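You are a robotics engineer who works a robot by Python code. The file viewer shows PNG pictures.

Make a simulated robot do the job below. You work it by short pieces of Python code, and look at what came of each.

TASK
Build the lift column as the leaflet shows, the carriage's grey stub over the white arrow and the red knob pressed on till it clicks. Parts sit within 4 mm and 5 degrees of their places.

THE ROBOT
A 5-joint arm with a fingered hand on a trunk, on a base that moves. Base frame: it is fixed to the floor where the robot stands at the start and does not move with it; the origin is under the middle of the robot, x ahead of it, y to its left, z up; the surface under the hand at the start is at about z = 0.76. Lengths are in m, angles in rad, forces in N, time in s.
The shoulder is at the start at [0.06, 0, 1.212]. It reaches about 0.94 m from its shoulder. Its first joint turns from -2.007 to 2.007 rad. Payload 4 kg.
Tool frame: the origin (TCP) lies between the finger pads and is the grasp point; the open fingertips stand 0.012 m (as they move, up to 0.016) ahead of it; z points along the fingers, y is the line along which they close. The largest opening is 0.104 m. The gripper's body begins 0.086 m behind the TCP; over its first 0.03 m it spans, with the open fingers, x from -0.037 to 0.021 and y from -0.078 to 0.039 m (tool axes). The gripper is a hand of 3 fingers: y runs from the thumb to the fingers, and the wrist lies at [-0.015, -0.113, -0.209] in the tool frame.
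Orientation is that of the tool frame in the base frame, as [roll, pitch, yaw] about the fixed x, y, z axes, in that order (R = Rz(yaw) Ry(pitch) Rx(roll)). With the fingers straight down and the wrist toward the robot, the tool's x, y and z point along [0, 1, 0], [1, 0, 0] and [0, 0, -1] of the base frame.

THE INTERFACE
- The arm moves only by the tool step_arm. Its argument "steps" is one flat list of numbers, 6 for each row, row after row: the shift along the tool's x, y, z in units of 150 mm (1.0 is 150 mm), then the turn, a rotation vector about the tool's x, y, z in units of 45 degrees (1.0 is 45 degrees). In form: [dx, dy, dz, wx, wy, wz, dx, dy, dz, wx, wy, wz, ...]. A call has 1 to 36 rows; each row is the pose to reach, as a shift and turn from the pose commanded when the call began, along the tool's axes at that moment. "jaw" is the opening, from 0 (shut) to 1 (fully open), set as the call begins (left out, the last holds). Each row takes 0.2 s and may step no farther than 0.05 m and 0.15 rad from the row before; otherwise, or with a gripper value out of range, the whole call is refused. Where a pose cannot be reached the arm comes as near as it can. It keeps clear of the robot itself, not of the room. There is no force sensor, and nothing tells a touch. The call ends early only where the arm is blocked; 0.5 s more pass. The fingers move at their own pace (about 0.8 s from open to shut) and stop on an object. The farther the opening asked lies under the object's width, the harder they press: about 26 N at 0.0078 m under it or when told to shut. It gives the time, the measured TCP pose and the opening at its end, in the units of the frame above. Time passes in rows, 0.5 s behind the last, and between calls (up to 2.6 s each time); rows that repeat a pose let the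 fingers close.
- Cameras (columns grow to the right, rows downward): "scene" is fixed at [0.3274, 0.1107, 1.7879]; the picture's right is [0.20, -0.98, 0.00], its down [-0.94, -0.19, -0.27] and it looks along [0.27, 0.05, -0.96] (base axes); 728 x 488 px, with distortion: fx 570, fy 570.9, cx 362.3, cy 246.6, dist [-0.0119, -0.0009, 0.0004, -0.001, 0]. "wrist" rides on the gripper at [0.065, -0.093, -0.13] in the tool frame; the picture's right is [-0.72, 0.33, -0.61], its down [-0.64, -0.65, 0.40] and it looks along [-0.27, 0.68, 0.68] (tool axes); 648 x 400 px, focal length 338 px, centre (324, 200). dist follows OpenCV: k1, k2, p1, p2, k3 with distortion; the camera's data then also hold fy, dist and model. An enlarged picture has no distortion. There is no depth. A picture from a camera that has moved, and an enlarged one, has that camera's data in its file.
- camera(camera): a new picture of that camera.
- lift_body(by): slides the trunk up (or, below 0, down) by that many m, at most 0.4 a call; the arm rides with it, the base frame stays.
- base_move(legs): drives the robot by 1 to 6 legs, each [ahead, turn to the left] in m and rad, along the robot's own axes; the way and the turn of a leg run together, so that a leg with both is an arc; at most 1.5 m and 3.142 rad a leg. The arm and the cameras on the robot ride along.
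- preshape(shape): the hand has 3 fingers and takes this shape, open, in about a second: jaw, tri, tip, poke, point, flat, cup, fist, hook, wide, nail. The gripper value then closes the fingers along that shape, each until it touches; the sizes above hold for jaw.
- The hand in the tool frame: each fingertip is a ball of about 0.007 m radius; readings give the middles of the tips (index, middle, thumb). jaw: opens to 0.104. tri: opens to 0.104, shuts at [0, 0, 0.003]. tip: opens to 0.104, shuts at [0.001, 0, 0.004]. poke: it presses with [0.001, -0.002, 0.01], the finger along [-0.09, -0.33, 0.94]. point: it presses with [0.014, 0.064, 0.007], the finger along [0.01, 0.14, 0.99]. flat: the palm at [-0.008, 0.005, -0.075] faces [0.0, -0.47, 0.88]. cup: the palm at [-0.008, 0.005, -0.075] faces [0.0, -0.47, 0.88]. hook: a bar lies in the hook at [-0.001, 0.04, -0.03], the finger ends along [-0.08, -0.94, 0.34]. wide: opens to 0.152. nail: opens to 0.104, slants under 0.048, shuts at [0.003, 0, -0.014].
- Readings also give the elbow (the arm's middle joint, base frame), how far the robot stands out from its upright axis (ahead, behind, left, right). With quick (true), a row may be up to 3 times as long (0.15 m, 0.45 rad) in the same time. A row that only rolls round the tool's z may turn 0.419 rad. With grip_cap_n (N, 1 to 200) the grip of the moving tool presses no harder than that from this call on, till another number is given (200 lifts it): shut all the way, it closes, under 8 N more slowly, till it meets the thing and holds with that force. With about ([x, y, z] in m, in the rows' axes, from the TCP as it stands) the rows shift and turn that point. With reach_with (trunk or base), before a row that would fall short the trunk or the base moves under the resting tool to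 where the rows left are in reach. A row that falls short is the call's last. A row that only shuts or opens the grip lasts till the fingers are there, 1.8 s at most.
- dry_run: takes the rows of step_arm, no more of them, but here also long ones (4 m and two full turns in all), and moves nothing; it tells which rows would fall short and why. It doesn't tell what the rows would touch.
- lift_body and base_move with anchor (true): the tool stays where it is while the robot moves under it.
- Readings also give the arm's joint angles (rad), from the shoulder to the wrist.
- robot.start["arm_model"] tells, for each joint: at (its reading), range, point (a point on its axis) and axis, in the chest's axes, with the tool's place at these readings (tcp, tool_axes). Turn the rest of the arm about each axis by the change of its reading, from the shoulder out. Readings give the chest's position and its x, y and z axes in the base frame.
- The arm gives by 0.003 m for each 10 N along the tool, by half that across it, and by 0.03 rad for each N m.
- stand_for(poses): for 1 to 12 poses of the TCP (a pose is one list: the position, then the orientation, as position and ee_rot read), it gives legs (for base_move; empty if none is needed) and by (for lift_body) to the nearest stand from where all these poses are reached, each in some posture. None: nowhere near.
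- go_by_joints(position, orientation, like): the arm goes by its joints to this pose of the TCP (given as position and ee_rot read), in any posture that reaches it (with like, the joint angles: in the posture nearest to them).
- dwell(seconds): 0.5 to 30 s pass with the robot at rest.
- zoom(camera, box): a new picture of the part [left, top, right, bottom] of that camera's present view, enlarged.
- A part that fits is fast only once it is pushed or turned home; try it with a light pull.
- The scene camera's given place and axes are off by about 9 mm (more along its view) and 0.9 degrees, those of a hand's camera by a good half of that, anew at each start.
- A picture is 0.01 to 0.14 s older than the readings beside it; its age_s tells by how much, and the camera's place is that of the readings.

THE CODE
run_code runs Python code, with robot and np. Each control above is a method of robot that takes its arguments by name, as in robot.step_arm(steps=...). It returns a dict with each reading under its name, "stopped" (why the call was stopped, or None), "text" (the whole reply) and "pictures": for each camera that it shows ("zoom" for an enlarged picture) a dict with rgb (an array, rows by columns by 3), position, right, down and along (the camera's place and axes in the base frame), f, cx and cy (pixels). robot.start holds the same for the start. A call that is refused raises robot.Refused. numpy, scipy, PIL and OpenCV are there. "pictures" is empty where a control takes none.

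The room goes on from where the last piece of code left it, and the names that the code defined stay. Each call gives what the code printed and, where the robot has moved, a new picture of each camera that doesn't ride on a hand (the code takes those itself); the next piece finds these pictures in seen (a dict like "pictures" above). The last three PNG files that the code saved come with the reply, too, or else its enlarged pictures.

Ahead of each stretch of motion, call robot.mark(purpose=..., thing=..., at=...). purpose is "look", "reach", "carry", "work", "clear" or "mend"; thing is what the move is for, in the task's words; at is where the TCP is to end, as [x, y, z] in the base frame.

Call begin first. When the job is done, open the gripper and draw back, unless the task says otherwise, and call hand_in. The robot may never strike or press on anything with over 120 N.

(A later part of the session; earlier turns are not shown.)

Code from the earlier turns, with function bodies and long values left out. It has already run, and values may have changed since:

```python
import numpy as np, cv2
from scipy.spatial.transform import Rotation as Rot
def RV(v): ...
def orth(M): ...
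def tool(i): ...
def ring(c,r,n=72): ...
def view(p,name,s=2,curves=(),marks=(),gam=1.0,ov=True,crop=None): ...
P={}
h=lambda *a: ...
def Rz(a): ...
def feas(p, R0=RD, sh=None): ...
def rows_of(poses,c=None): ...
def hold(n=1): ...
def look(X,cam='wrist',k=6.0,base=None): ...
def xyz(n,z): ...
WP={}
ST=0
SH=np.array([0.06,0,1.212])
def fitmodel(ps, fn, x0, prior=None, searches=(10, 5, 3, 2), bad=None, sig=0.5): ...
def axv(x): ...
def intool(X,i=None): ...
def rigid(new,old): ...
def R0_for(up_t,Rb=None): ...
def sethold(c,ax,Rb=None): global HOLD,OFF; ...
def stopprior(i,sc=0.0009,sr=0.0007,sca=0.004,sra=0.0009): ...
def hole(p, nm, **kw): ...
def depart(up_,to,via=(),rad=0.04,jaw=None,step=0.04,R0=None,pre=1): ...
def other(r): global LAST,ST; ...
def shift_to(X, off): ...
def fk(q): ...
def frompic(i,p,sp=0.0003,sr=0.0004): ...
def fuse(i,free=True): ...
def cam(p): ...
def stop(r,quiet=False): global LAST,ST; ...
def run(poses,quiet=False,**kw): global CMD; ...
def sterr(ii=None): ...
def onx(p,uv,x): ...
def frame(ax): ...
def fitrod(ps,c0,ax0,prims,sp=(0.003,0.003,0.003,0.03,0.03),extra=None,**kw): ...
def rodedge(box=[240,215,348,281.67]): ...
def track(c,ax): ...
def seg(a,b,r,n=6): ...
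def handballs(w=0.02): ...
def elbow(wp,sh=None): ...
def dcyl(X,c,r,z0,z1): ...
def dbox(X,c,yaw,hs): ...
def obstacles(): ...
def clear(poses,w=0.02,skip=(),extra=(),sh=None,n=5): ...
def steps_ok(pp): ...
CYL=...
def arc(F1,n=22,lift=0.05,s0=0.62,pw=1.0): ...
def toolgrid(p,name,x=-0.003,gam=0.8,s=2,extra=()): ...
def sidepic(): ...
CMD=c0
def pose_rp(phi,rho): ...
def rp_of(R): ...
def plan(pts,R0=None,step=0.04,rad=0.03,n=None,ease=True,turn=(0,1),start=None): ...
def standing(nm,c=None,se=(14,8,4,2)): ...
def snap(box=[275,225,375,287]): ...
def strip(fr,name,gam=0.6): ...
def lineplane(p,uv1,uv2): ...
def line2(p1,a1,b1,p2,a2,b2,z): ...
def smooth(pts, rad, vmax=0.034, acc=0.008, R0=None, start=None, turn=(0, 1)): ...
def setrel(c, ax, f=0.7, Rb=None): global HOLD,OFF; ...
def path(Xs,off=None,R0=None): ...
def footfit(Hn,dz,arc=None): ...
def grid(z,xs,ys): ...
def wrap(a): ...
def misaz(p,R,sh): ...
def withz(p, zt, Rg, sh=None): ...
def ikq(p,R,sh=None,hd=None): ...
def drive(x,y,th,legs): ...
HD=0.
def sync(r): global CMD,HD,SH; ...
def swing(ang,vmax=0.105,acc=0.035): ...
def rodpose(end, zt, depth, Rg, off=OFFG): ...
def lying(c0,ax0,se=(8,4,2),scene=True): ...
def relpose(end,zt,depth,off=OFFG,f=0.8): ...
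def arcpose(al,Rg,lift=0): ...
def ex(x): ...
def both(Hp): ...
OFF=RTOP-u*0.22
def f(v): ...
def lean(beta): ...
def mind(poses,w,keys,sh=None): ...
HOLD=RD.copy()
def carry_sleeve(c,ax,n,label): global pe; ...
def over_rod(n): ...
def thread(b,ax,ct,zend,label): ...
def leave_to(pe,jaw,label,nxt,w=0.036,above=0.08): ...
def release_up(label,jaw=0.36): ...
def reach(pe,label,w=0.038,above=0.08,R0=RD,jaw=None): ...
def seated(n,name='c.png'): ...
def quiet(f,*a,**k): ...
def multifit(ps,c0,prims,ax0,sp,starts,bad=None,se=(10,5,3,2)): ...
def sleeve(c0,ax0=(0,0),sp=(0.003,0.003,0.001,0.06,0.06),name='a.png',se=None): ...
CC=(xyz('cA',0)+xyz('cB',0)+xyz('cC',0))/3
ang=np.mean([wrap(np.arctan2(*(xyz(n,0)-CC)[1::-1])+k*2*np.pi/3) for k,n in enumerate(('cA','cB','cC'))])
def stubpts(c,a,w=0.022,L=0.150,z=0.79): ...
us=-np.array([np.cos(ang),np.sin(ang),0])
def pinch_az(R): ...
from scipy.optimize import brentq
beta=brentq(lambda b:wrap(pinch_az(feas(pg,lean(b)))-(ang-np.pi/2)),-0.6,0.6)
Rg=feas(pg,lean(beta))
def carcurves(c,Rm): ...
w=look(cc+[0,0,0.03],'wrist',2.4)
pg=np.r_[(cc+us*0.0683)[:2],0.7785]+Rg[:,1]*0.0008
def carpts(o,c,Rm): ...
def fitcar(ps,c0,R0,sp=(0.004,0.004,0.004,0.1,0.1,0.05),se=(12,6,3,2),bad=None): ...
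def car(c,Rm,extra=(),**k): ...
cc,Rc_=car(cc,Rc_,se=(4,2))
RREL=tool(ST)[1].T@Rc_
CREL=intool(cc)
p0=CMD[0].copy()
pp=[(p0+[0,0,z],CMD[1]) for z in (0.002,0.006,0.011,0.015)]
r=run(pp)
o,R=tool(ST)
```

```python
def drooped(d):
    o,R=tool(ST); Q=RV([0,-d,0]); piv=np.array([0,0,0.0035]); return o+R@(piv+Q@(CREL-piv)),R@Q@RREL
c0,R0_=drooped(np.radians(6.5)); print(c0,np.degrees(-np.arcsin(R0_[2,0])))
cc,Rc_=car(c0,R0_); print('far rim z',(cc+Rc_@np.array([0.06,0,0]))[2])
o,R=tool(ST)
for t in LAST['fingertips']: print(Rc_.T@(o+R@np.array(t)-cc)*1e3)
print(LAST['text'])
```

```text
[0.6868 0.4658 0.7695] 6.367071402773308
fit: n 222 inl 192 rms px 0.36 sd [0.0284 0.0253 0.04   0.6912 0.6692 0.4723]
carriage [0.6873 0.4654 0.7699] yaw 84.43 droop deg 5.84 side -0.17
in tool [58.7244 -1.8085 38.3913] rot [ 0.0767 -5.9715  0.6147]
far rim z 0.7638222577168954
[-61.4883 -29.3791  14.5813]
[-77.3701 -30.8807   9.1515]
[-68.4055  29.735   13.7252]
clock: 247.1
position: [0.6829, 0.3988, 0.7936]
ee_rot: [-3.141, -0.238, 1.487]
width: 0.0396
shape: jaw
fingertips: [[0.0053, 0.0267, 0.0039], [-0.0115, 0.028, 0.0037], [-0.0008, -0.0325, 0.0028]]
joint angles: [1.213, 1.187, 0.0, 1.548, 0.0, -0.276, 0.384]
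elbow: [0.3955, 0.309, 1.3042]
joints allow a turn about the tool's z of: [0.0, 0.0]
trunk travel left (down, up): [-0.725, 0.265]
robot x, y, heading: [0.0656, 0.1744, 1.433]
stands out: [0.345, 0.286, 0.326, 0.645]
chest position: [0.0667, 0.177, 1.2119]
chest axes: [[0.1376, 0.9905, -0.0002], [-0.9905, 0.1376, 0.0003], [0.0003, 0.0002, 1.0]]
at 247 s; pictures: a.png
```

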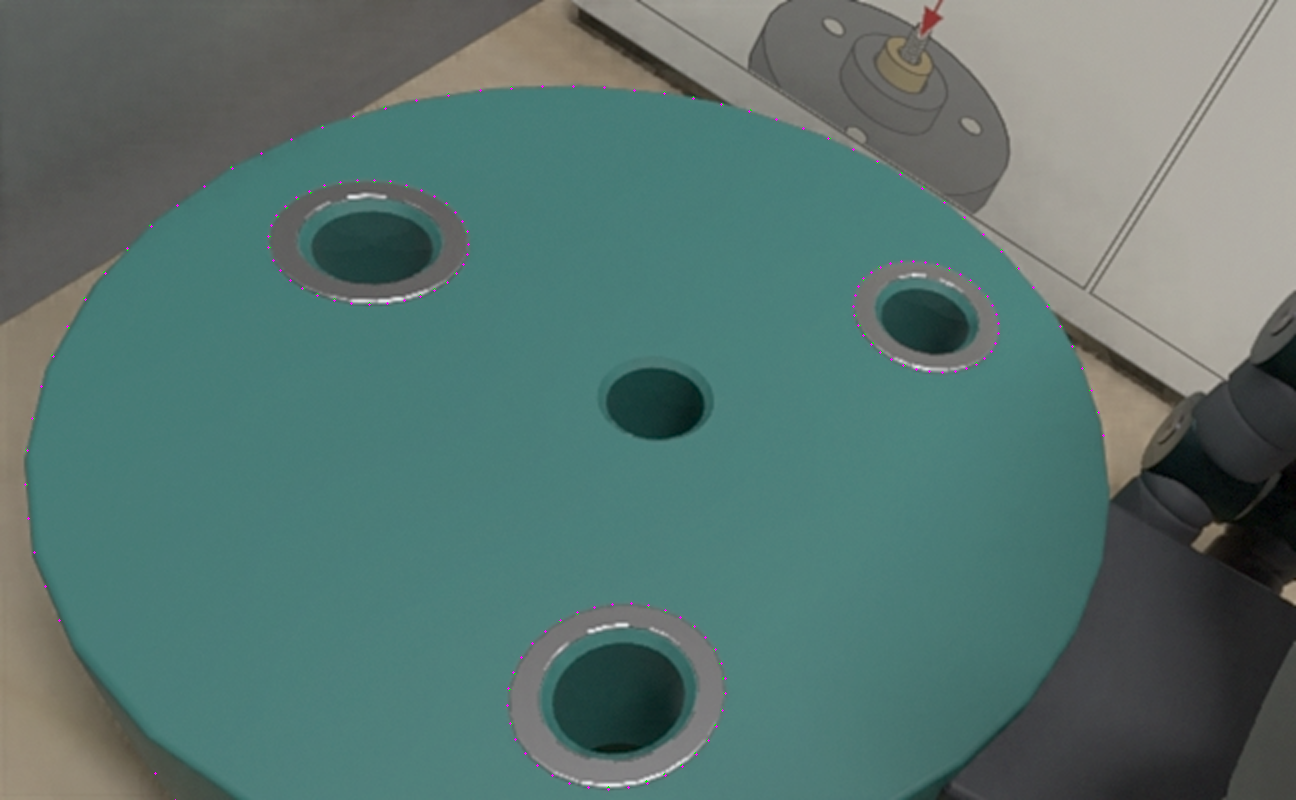

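```python
def holdcar(c,Rm,f=0.5):
    # in-hand pose of the carriage; HOLD makes it level
    global CREL,RREL2,HOLD,OFF
    o,R=tool(ST); Re=orth(f*CMD[1]+(1-f)*R); oe=f*CMD[0]+(1-f)*o
    OFF=Re.T@(c-oe); RREL2=Re.T@Rm; HOLD=R0_for(RREL2[:,2]); print('OFF',OFF*1e3,'up',RREL2[:,2])
holdcar(cc,Rc_)
pp=smooth([CMD[0]+[-0.003,-0.002,0.022]],0.01,vmax=0.007,acc=0.003); print(len(pp),steps_ok(pp))
r=run(pp); print(r['fingertips'])
o,R=tool(ST); cc,Rc_=car(o+R@OFF,R@RREL2)
```

```text
OFF [58.8009 -1.6573 38.5713] up [ 0.3353 -0.0021 -0.9421]
6 (np.float64(0.005737296973060931), np.float64(0.04051567750021552))
st 129 t 248.7 pos [0.6811 0.3973 0.8154] err mm [ 1.   0.2 -0.1] rot mrad [-0.3  1.8 -0.6] w 0.0392 stopped None
[[0.0058, 0.0268, 0.0042], [-0.0115, 0.028, 0.0037], [-0.0011, -0.0325, 0.003]]
fit: n 217 inl 179 rms px 0.42 sd [0.0305 0.0256 0.0397 0.7421 0.7693 0.5315]
carriage [0.6921 0.4643 0.7985] yaw 78.51 droop deg 0.03 side -0.30
in tool [58.2968 -2.9833 38.5775] rot [ 0.0508 -6.0318 -0.6231]
at 249 s; pictures: scene, a.png
```

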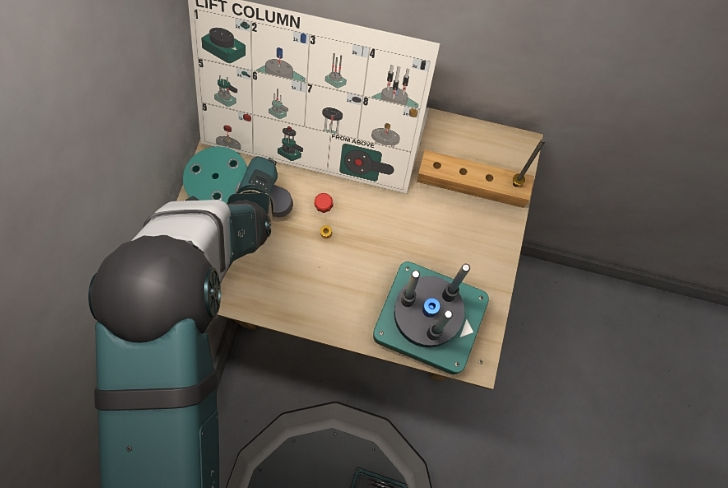

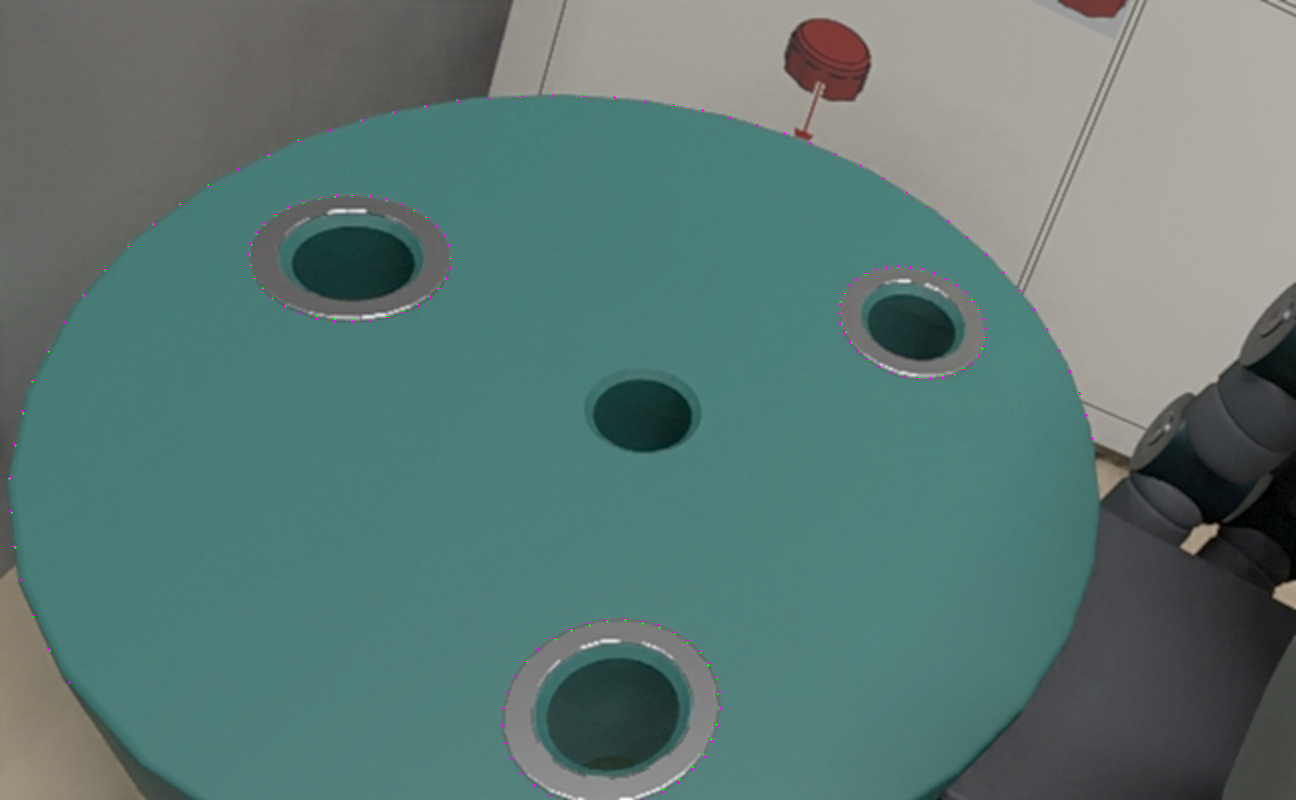

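```python
holdcar(cc,Rc_)
Dc=sum(xyz('H'+n,0) for n in 'ABC')/3
angD=np.mean([wrap(np.arctan2(*(xyz('H'+n,0)-Dc)[1::-1])+k*2*np.pi/3) for k,n in enumerate('ABC')]); print(Dc,np.degrees(angD))
def place(X,sh):
    p=np.array(X,float)
    for k in range(6): R=feas(p,HOLD,sh); p=X-R@OFF
    R=feas(p,HOLD,sh); Rm=R@RREL2; return p,R,np.arctan2(Rm[1,0],Rm[0,0])
hv=np.array([np.cos(HD),np.sin(HD),0])
def standd(target=None,z=1.066):
    return brentq(lambda d:wrap(place(Dc+[0,0,z],SH-hv*d)[2]-(angD if target is None else target)),-0.3,0.7)
d=standd(); sh3=SH-hv*d; p3,R3,_=place(Dc+[0,0,1.066],sh3); print(d,sh3,p3,ikq(p3,R3,sh3), 'centre',sh3-hv*0.06)
p4,R4,_=place(Dc+[0,0,0.894],sh3); print(ikq(p4,R4,sh3)); clear([place(Dc+[0,0,z],sh3)[:2] for z in np.arange(0.892,1.04,0.02)],0.062,sh=sh3)
pe=p3+hv*d; p0=CMD[0]
pp=smooth([p0+[-0.02,-0.004,0.09],pe],0.08,vmax=0.028,acc=0.005); print(len(pp),steps_ok(pp),pe)
ex_=[('car',OFF+RREL2@np.array([0.045*np.cos(t),0.045*np.sin(t),0.015]),0.016) for t in np.linspace(0,6.28,12)]
clear(pp,0.046,extra=ex_); print(robot.dry_run(steps=rows_of(pp))['text'])
```

```text
OFF [58.4717 -2.4994 38.7276] up [ 0.3354 -0.0082 -0.942 ]
[0.511  0.0446 0.    ] 77.55090697850353
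0.38830873584575465 [ 0.0217 -0.15    1.2122] [ 0.4985 -0.0224  1.0829] [ 1.2349  0.221   2.2661 -0.0579 -0.5393  0.3616] centre [ 0.0134 -0.2095  1.2122]
[ 1.2349  0.7126  2.2306 -0.514  -0.5393  0.3721]
clear [(('fing', 'slB'), 25, 0), (('fing', 'rodB'), 28, 0), (('thumb', 'slC'), 30, 0), (('thumb', 'rodC'), 33, 0), (('cam', 'rodC'), 47, 0)]
17 (np.float64(0.02587942831018324), np.float64(0.0021836301316987146)) [0.5516 0.3623 1.0829]
clear [(('car', 'table'), 39, 0), (('fing', 'table'), 42, 0), (('car', 'leaflet'), 44, 0), (('car', 'plate'), 46, 0), (('thumb', 'table'), 46, 0)]
every row is in reach
fingertips at the last pose, as now bent (base frame): [[0.58, 0.363, 1.08], [0.576, 0.347, 1.075], [0.521, 0.369, 1.08]]
at 249 s; pictures: scene
```

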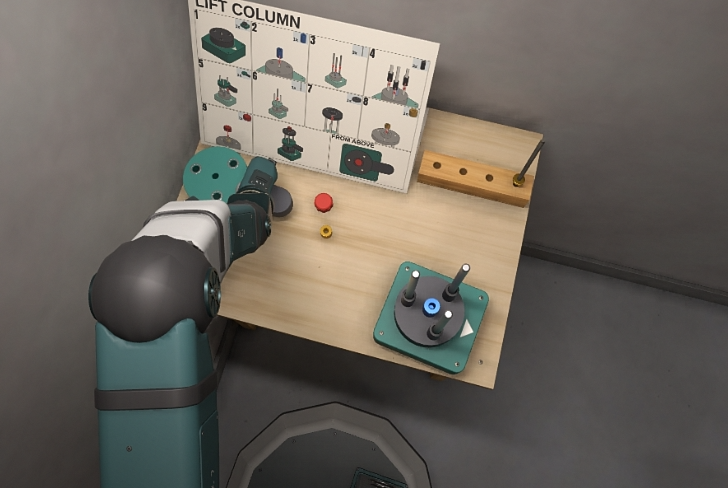

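```python
r=run(pp); print(r['fingertips'])
o,R=tool(ST); cc,Rc_=car(o+R@OFF,R@RREL2); holdcar(cc,Rc_); d=standd(); print(d)
```

```text
st 130 t 252.5 pos [0.552  0.3635 1.0834] err mm [0.4 1.2 0.6] rot mrad [ 2.6 -1.1 -0.5] w 0.0391 stopped None
[[0.0058, 0.0268, 0.0042], [-0.0115, 0.028, 0.0037], [-0.0011, -0.0325, 0.003]]
fit: n 219 inl 192 rms px 0.40 sd [0.0299 0.0275 0.0427 0.7184 0.6757 0.5177]
carriage [0.564  0.4292 1.0611] yaw 77.32 droop deg 4.65 side 0.23
in tool [55.227  -2.7914 43.5628] rot [  0.2773 -10.8576  -0.287 ]
OFF [55.9755 -2.7089 43.434 ] up [ 0.412  -0.0041 -0.9112]
0.4372175490910624
at 253 s; pictures: scene, a.png
```

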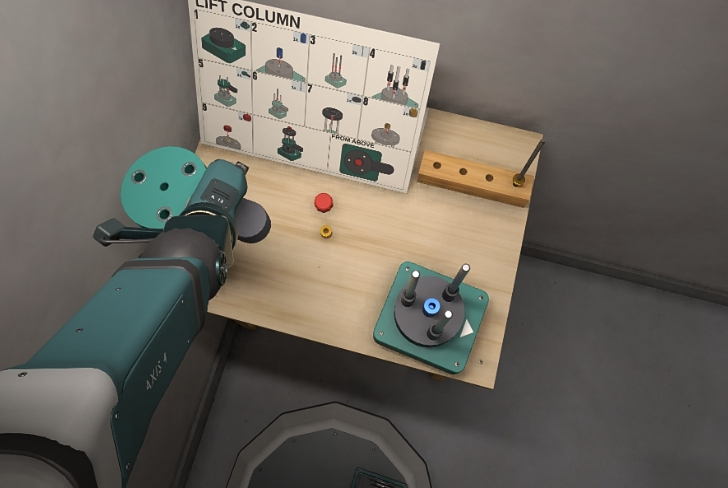

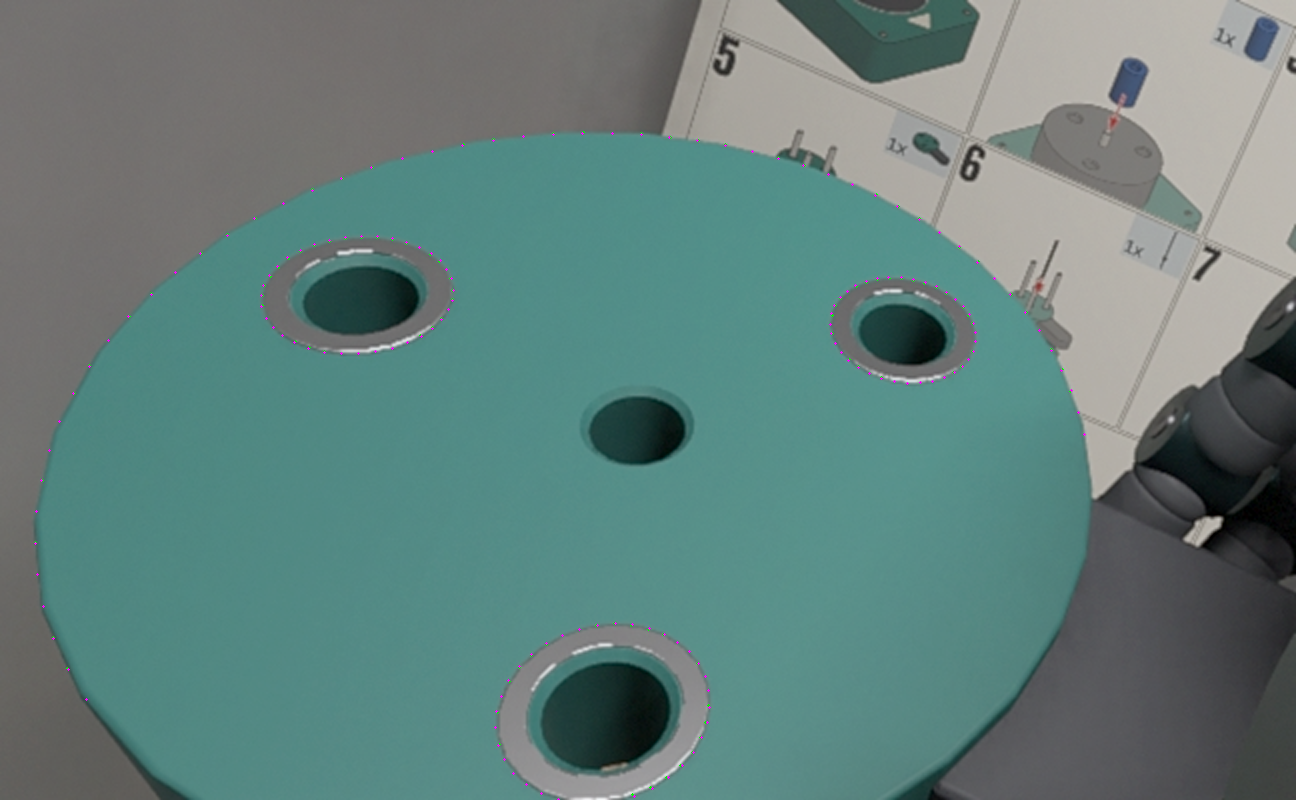

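```python
robot.mark(purpose='carry',thing='the carriage onto the three rods',at=[float(x) for x in CMD[0]-hv*d])
r=robot.base_move(legs=[[-float(d),0.]]); sync(r); print(r['fingertips'])
o,R=tool(ST); cc,Rc_=car(o+R@OFF,R@RREL2); holdcar(cc,Rc_,0.3)
hv=np.array([np.cos(HD),np.sin(HD),0]); print('more to drive',standd(), 'yaw err deg',np.degrees(place(Dc+[0,0,1.04],SH)[2]-angD))
view(WP,'b.png',2,gam=0.7)
```

```text
st 131 t 255.2 pos [ 0.4929 -0.0646  1.0836] err mm [ 0.4  2.1 -0.2] rot mrad [ 0.1 -0.2  0.9] w 0.039 stopped None
SH [ 0.0156 -0.1917  1.2109] heading 82.10245723743357 robot [0.0074, -0.2542, 1.436] q [1.234, 0.22, 0.0, 2.265, 0.0, -0.056, 0.541] misaz 0.004416518594922217
[[0.0058, 0.0268, 0.0042], [-0.0115, 0.028, 0.0037], [0.0017, -0.0318, 0.0036]]
fit: n 223 inl 183 rms px 0.48 sd [0.0333 0.0288 0.0466 0.815  0.7747 0.5717]
carriage [0.5064 0.0013 1.061 ] yaw 75.76 droop deg 5.00 side 0.43
in tool [55.7476 -1.3132 43.9194] rot [  0.0387 -11.1152   1.2404]
OFF [56.3251 -1.3422 44.1754] up [ 0.4174  0.0008 -0.9087]
more to drive 0.024392345961801537 yaw err deg -2.3209764193396976
at 255 s; pictures: scene, a.png, b.png
```

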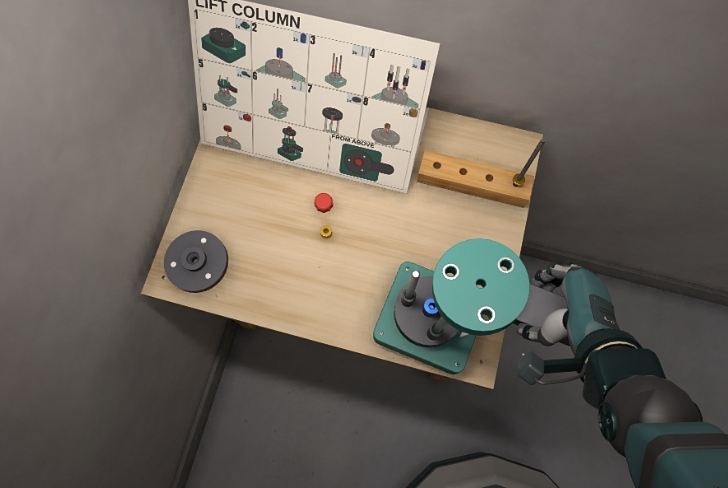

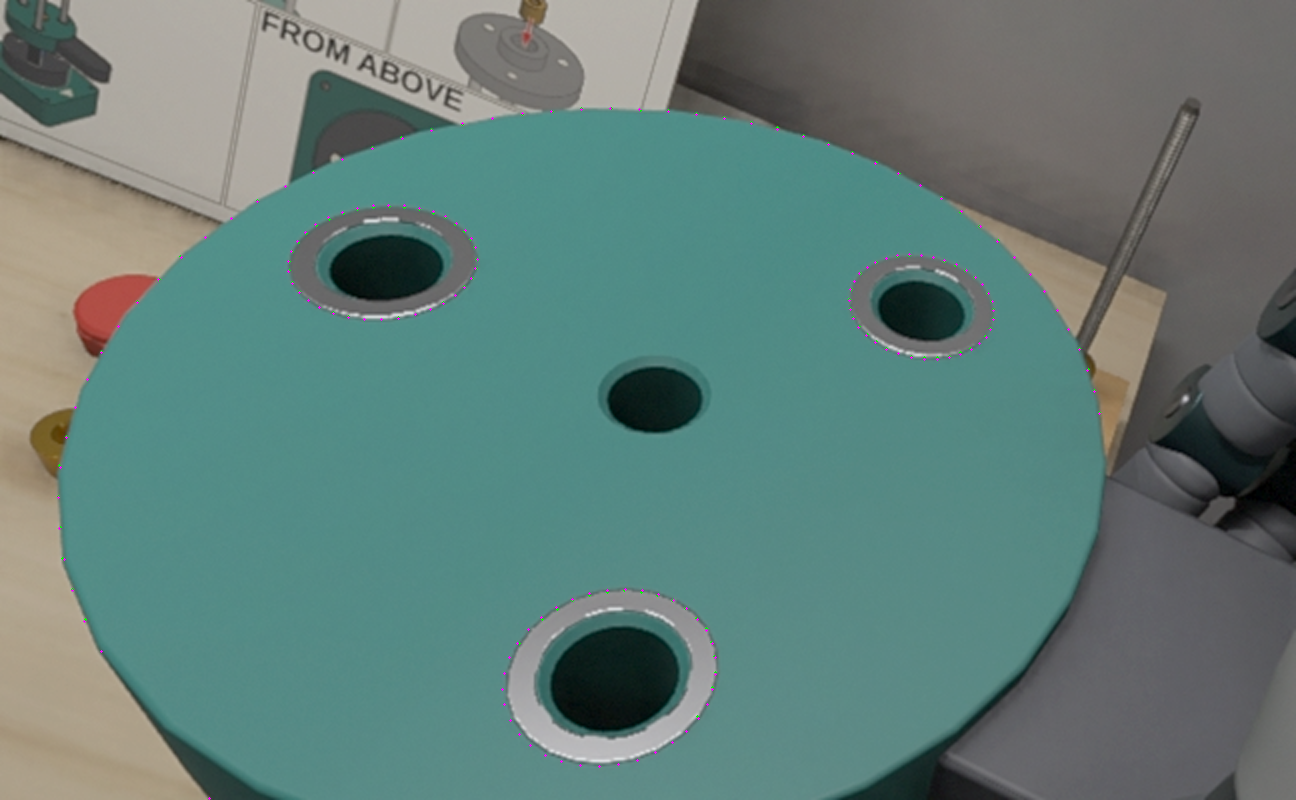

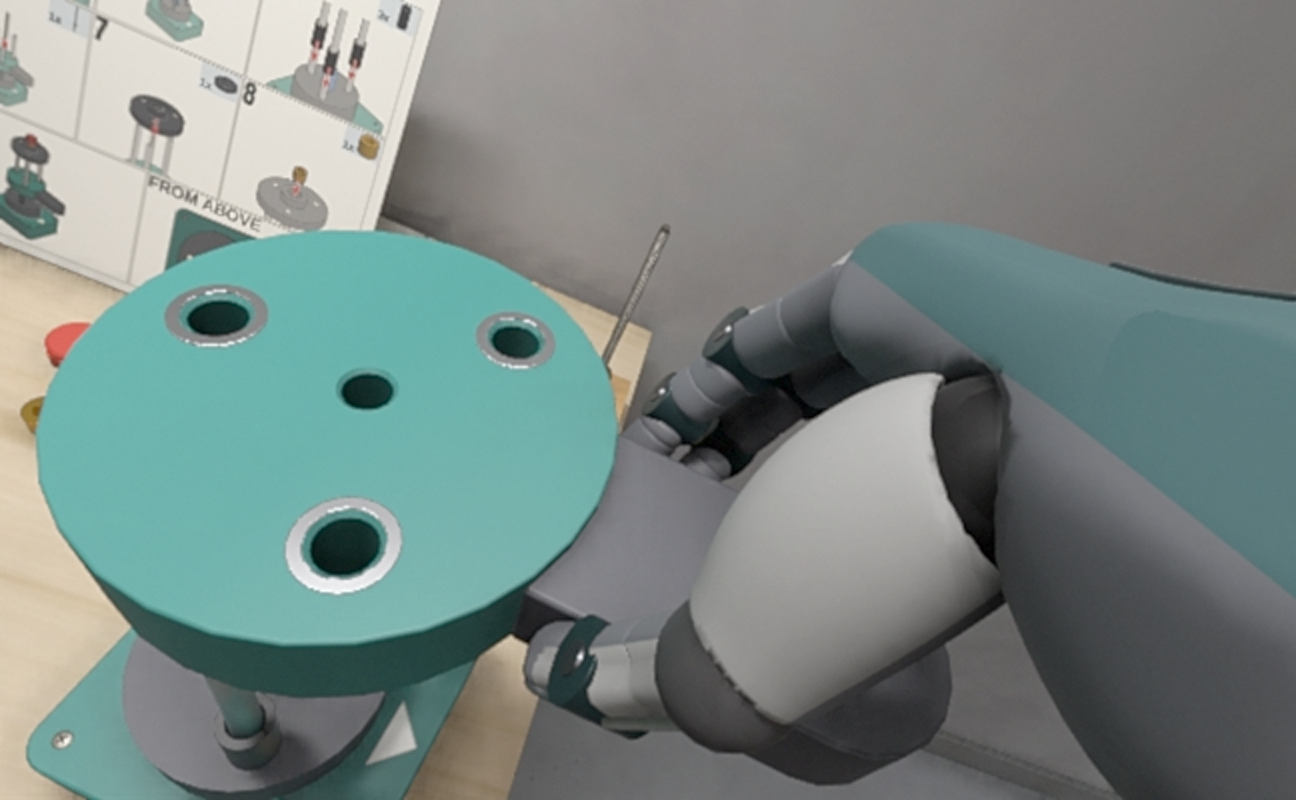

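```python
pe,Re,_=place(Dc+[0,0,1.0344+0.009],SH); p0=CMD[0]
pp=smooth([np.r_[(p0*0.25+pe*0.75)[:2],pe[2]+0.010],pe],0.02,vmax=0.009,acc=0.0025,turn=(0,0.7)); print(len(pp),steps_ok(pp))
print('lowest rim',[round(1e3*(p+R@(OFF+RREL2@np.array([0.06,0,0])))[2]) for p,R in pp])
robot.mark(purpose='carry',thing='the carriage onto the three rods',at=[float(x) for x in pe])
r=run(pp); print(r['fingertips'])
def car2(c,Rm,**k):
    s=look(c+[0,0,0.03],'scene',5); c,Rm=car(c,Rm,extra=[s],**k)
    print('holes - rods',[np.round((c+Rm@np.array([0.04*np.cos(i*2*np.pi/3),0.04*np.sin(i*2*np.pi/3),0])-xyz('H'+n,1.0344))*1e3,1) for i,n in enumerate('ABC')],'yaw err %.2f'%np.degrees(np.arctan2(Rm[1,0],Rm[0,0])-angD))
    view(s,'b.png',2,curves=[carpts(cam(s)[0],c,Rm)[0]]+[ring(xyz('H'+n,1.0344),0.0045,24) for n in 'ABC'],gam=0.7); return c,Rm
o,R=tool(ST); cc,Rc_=car2(o+R@OFF,R@RREL2)
view(WP,'c.png',2,gam=0.7)
```

```text
9 (np.float64(0.008818443048392901), np.float64(0.0233524263048368))
lowest rim [1056, 1055, 1055, 1054, 1053, 1050, 1047, 1044, 1043]
st 132 t 257.4 pos [ 0.4959 -0.0234  1.0604] err mm [-0.3  0.   0.4] rot mrad [ 1.   4.3 -2.1] w 0.0389 stopped None
[[0.0058, 0.0268, 0.0042], [-0.0115, 0.028, 0.0037], [-0.0002, -0.0313, 0.0031]]
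fit: n 397 inl 255 rms px 0.50 sd [0.028  0.0244 0.038  0.7127 0.6926 0.4667]
carriage [0.5096 0.0435 1.0432] yaw 76.41 droop deg 0.39 side 0.37
in tool [54.92   -2.3279 44.1059] rot [  0.5733 -11.5057   0.0389]
holes - rods [array([-0.7, -1.2,  8.6]), array([-69.3,  14.7,   9.2]), array([ 65.6, -16.6,   8.8])] yaw err -1.14
at 257 s; pictures: scene, a.png, b.png, c.png
```

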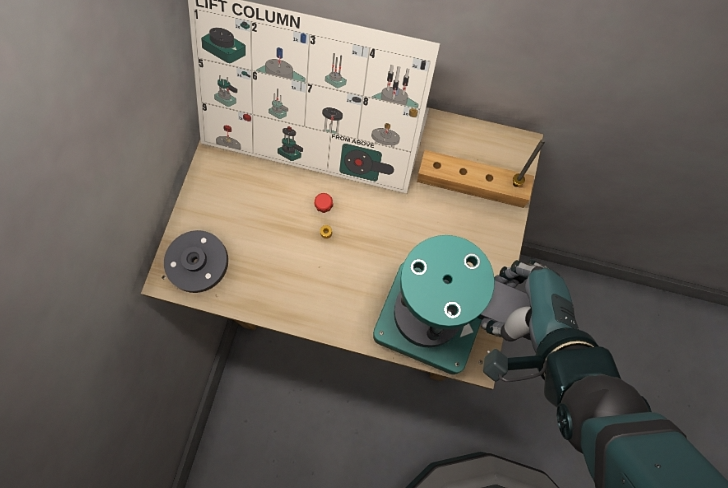

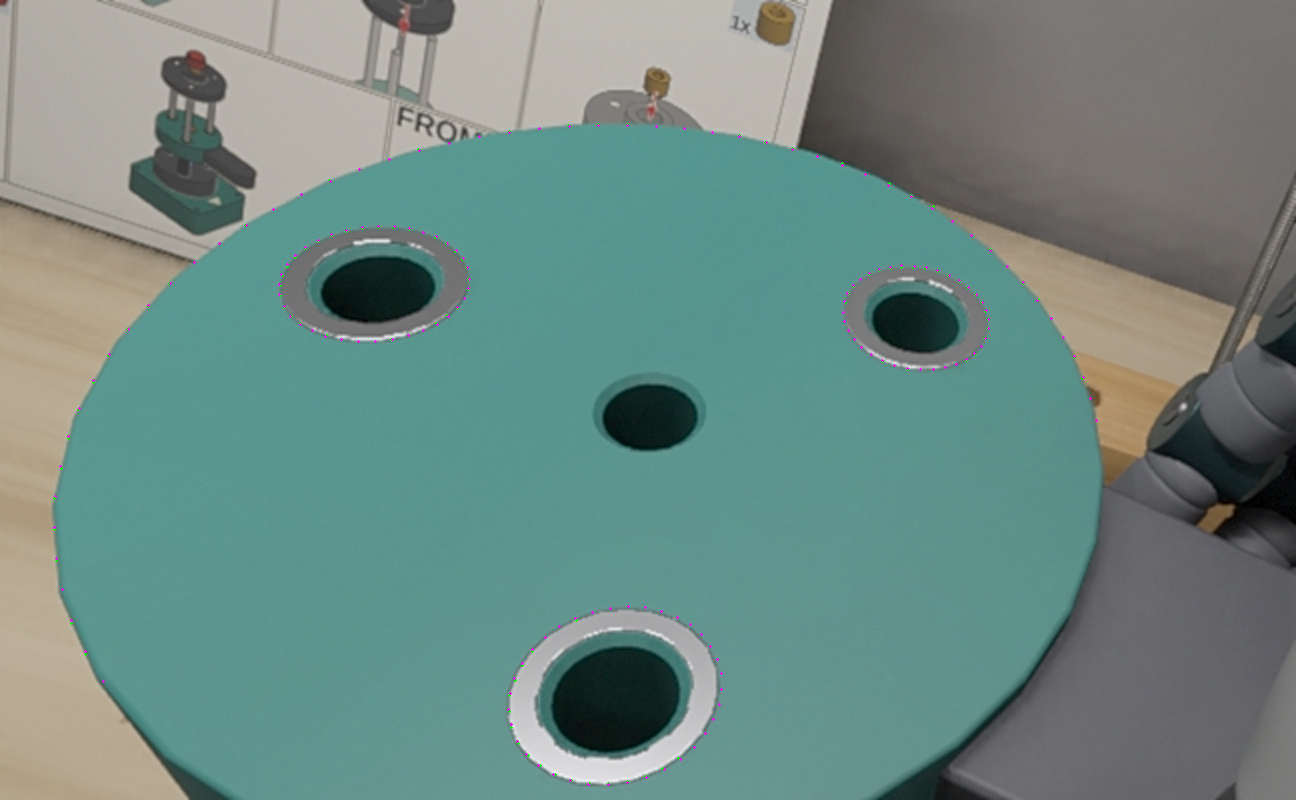

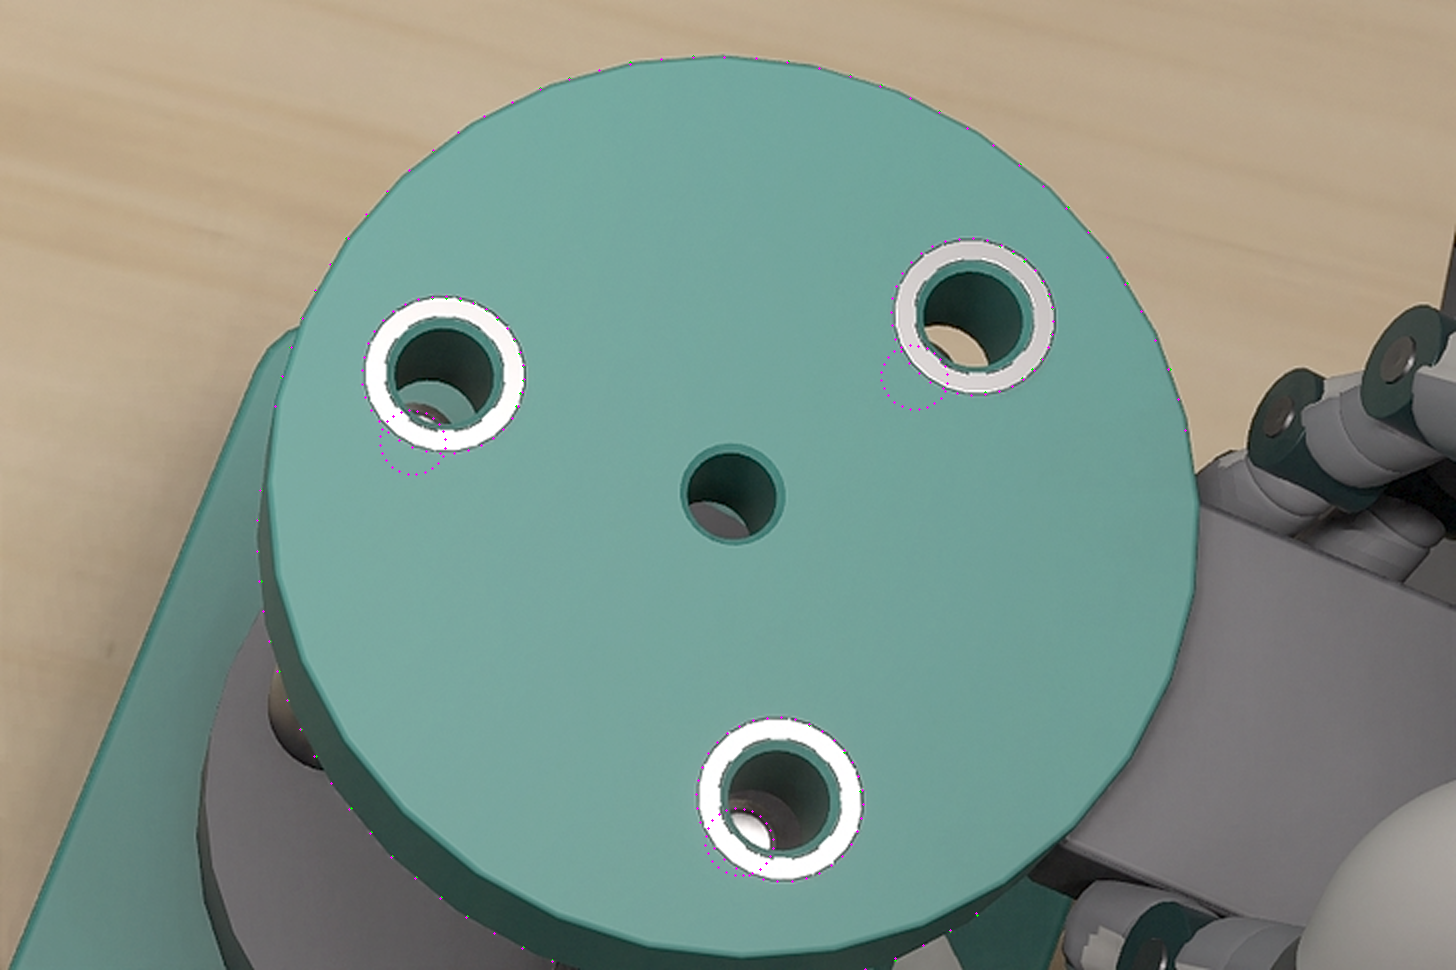

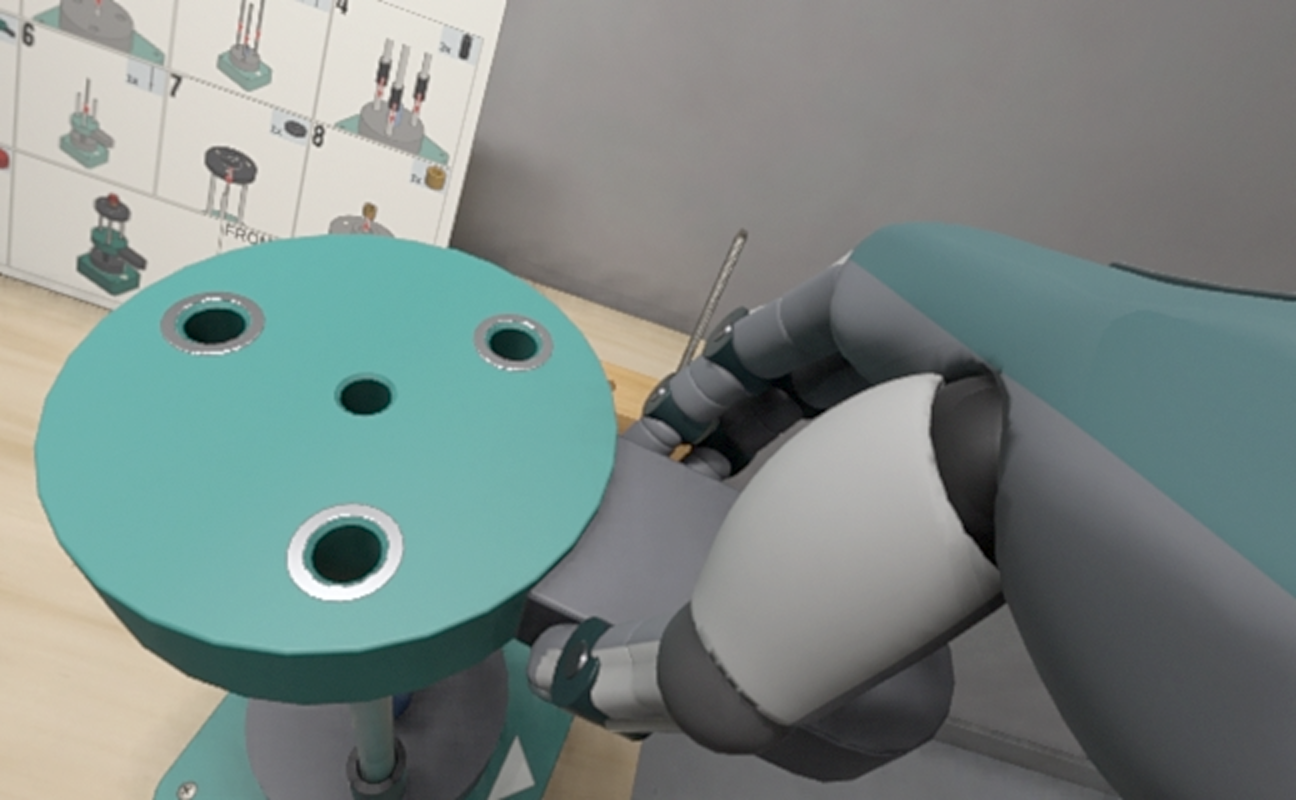

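```python
s=look(cc+[0,0,0.03],'scene',5)
cs,Rs_=fitcar([s],cc,Rc_,sp=(0.004,0.004,0.0002,0.001,0.001,0.05),se=(5,3,2)); print((cs-Dc)*1e3)
cw,Rw=car(cc,Rc_,se=(5,3,2)); print((cw-Dc)*1e3)
def holes(c,Rm): return [c+Rm@np.array([0.04*np.cos(-i*2*np.pi/3),0.04*np.sin(-i*2*np.pi/3),0]) for i in range(3)]
print([np.round((X-xyz('H'+n,1.0344))*1e3,1) for X,n in zip(holes(cs,Rs_),'ABC')])
view(s,'b.png',3,curves=[ring(X,0.0065,30) for X in holes(cs,Rs_)]+[ring(xyz('H'+n,1.033),0.006,30) for n in 'ABC'],gam=0.7,crop=(150,90,580,470),ov=False)
```

```text
fit: n 175 inl 104 rms px 0.48 sd [0.0515 0.0312 0.1556 0.9071 0.9295 0.8556]
carriage [0.5097 0.0434 1.0434] yaw 76.69 droop deg 0.41 side 0.39
[  -1.3241   -1.2162 1043.3509]
fit: n 223 inl 185 rms px 0.46 sd [0.0331 0.0296 0.0423 0.7782 0.7631 0.569 ]
carriage [0.5096 0.0436 1.0431] yaw 76.25 droop deg 0.27 side -0.05
in tool [54.9142 -2.2818 44.2579] rot [  0.1272 -11.3803   0.0506]
[  -1.3982   -1.     1043.0955]
[array([-0.7, -1.3,  8.7]), array([-1.7, -1.7,  8.9]), array([-1.5, -0.6,  9.3])]
at 257 s; pictures: a.png, b.png
```

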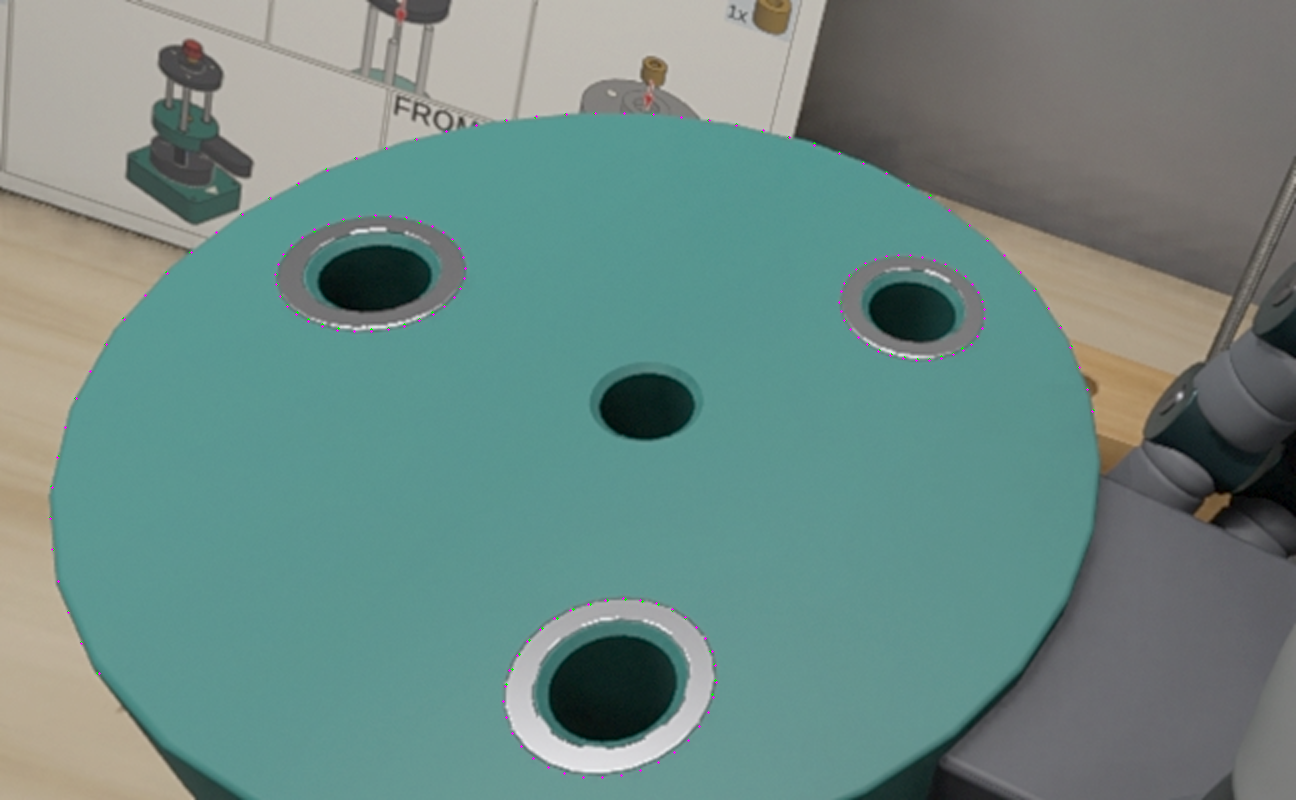

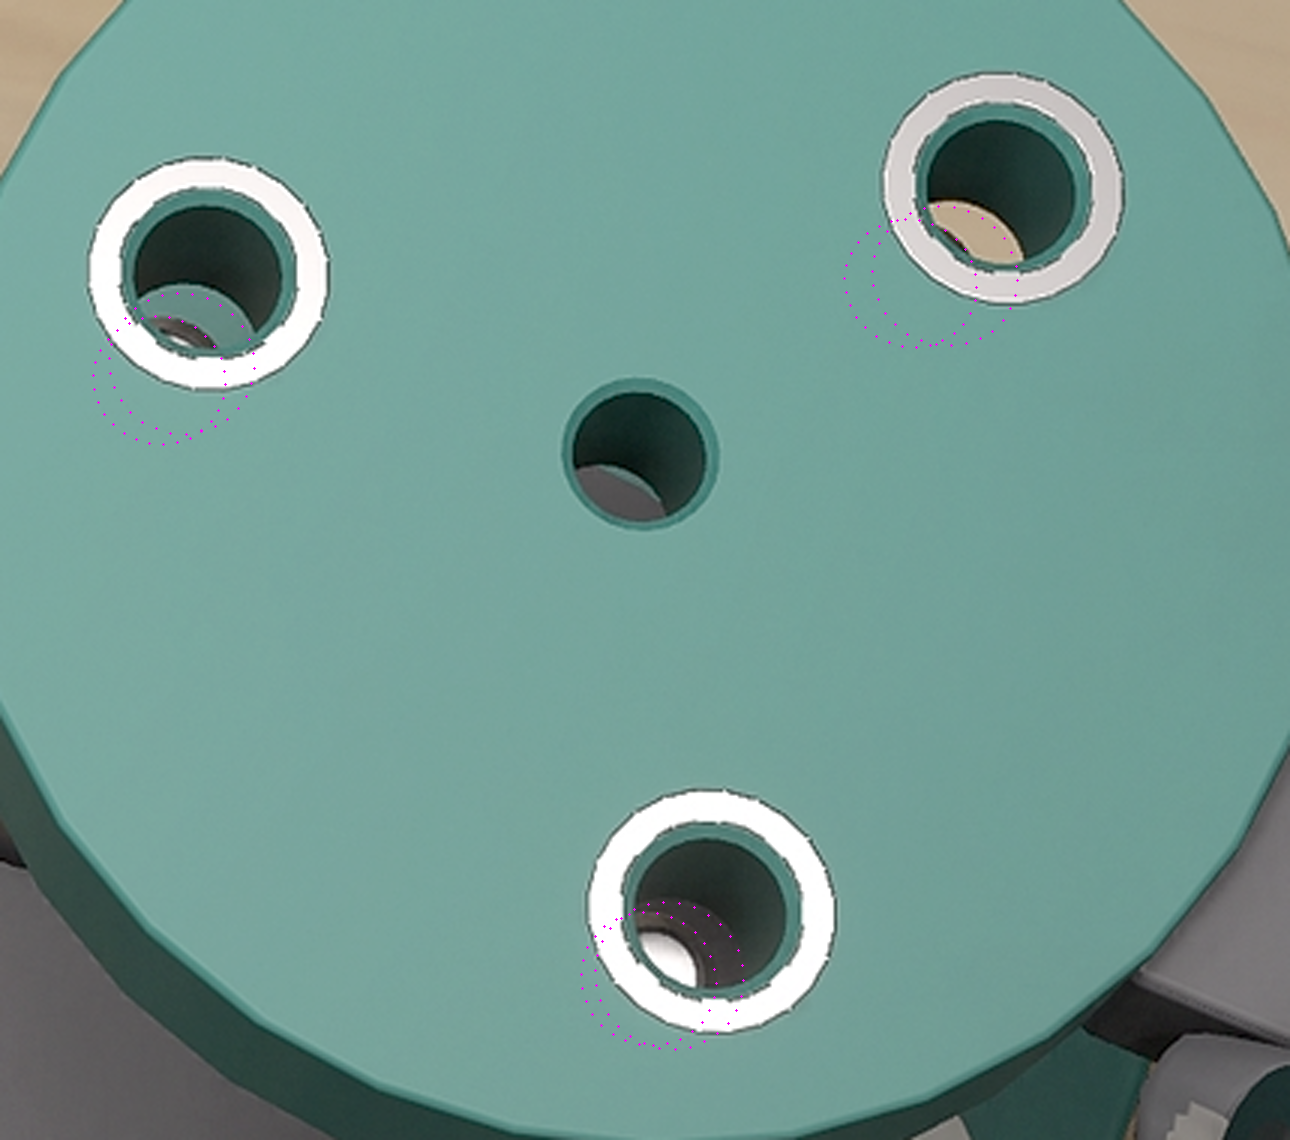

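```python
p0=CMD[0].copy(); R0_=CMD[1].copy(); sh_=np.array([0.0013,0.0011,0])
pp=[(p0+sh_*f+[0,0,-z],None) for f,z in ((0.6,0.002),(1,0.0045),(1,0.007),(1,0.009),(1,0.011),(1,0.013),(1,0.016))]; pp=[(p,feas(p,R0_)) for p,_ in pp]
r=run(pp); print(r['fingertips'])
def car2(c,Rm,**k):
    s=look(c+[0,0,0.03],'scene',5); c,Rm=car(c,Rm,extra=[s],**k)
    print('holes - rods',[np.round((X-xyz('H'+n,1.0344))*1e3,1) for X,n in zip(holes(c,Rm),'ABC')],'yaw err %.2f'%np.degrees(np.arctan2(Rm[1,0],Rm[0,0])-angD))
    view(s,'b.png',2,curves=[carpts(cam(s)[0],c,Rm)[0]],gam=0.7); return c,Rm
cc,Rc_=car2(cc+sh_+[0,0,-0.016],Rc_)
```

```text
st 133 t 259.2 pos [ 0.4988 -0.0222  1.0435] err mm [ 1.3  0.1 -0.6] rot mrad [ 1.9  3.6 -2.4] w 0.0389 stopped None
[[0.0058, 0.0268, 0.0042], [-0.0115, 0.028, 0.0037], [-0.0002, -0.0313, 0.0031]]
fit: n 406 inl 274 rms px 0.50 sd [0.0277 0.0251 0.0371 0.7575 0.664  0.4939]
carriage [0.5123 0.0447 1.0257] yaw 76.08 droop deg 0.85 side -0.02
in tool [54.5784 -2.4136 44.7354] rot [  0.109  -12.0186   0.2875]
holes - rods [array([ 2.2, -0.1, -9.3]), array([ 0.5, -0.6, -8.4]), array([ 0.9,  1.1, -8.4])] yaw err -1.47
at 259 s; pictures: scene, a.png, b.png
```

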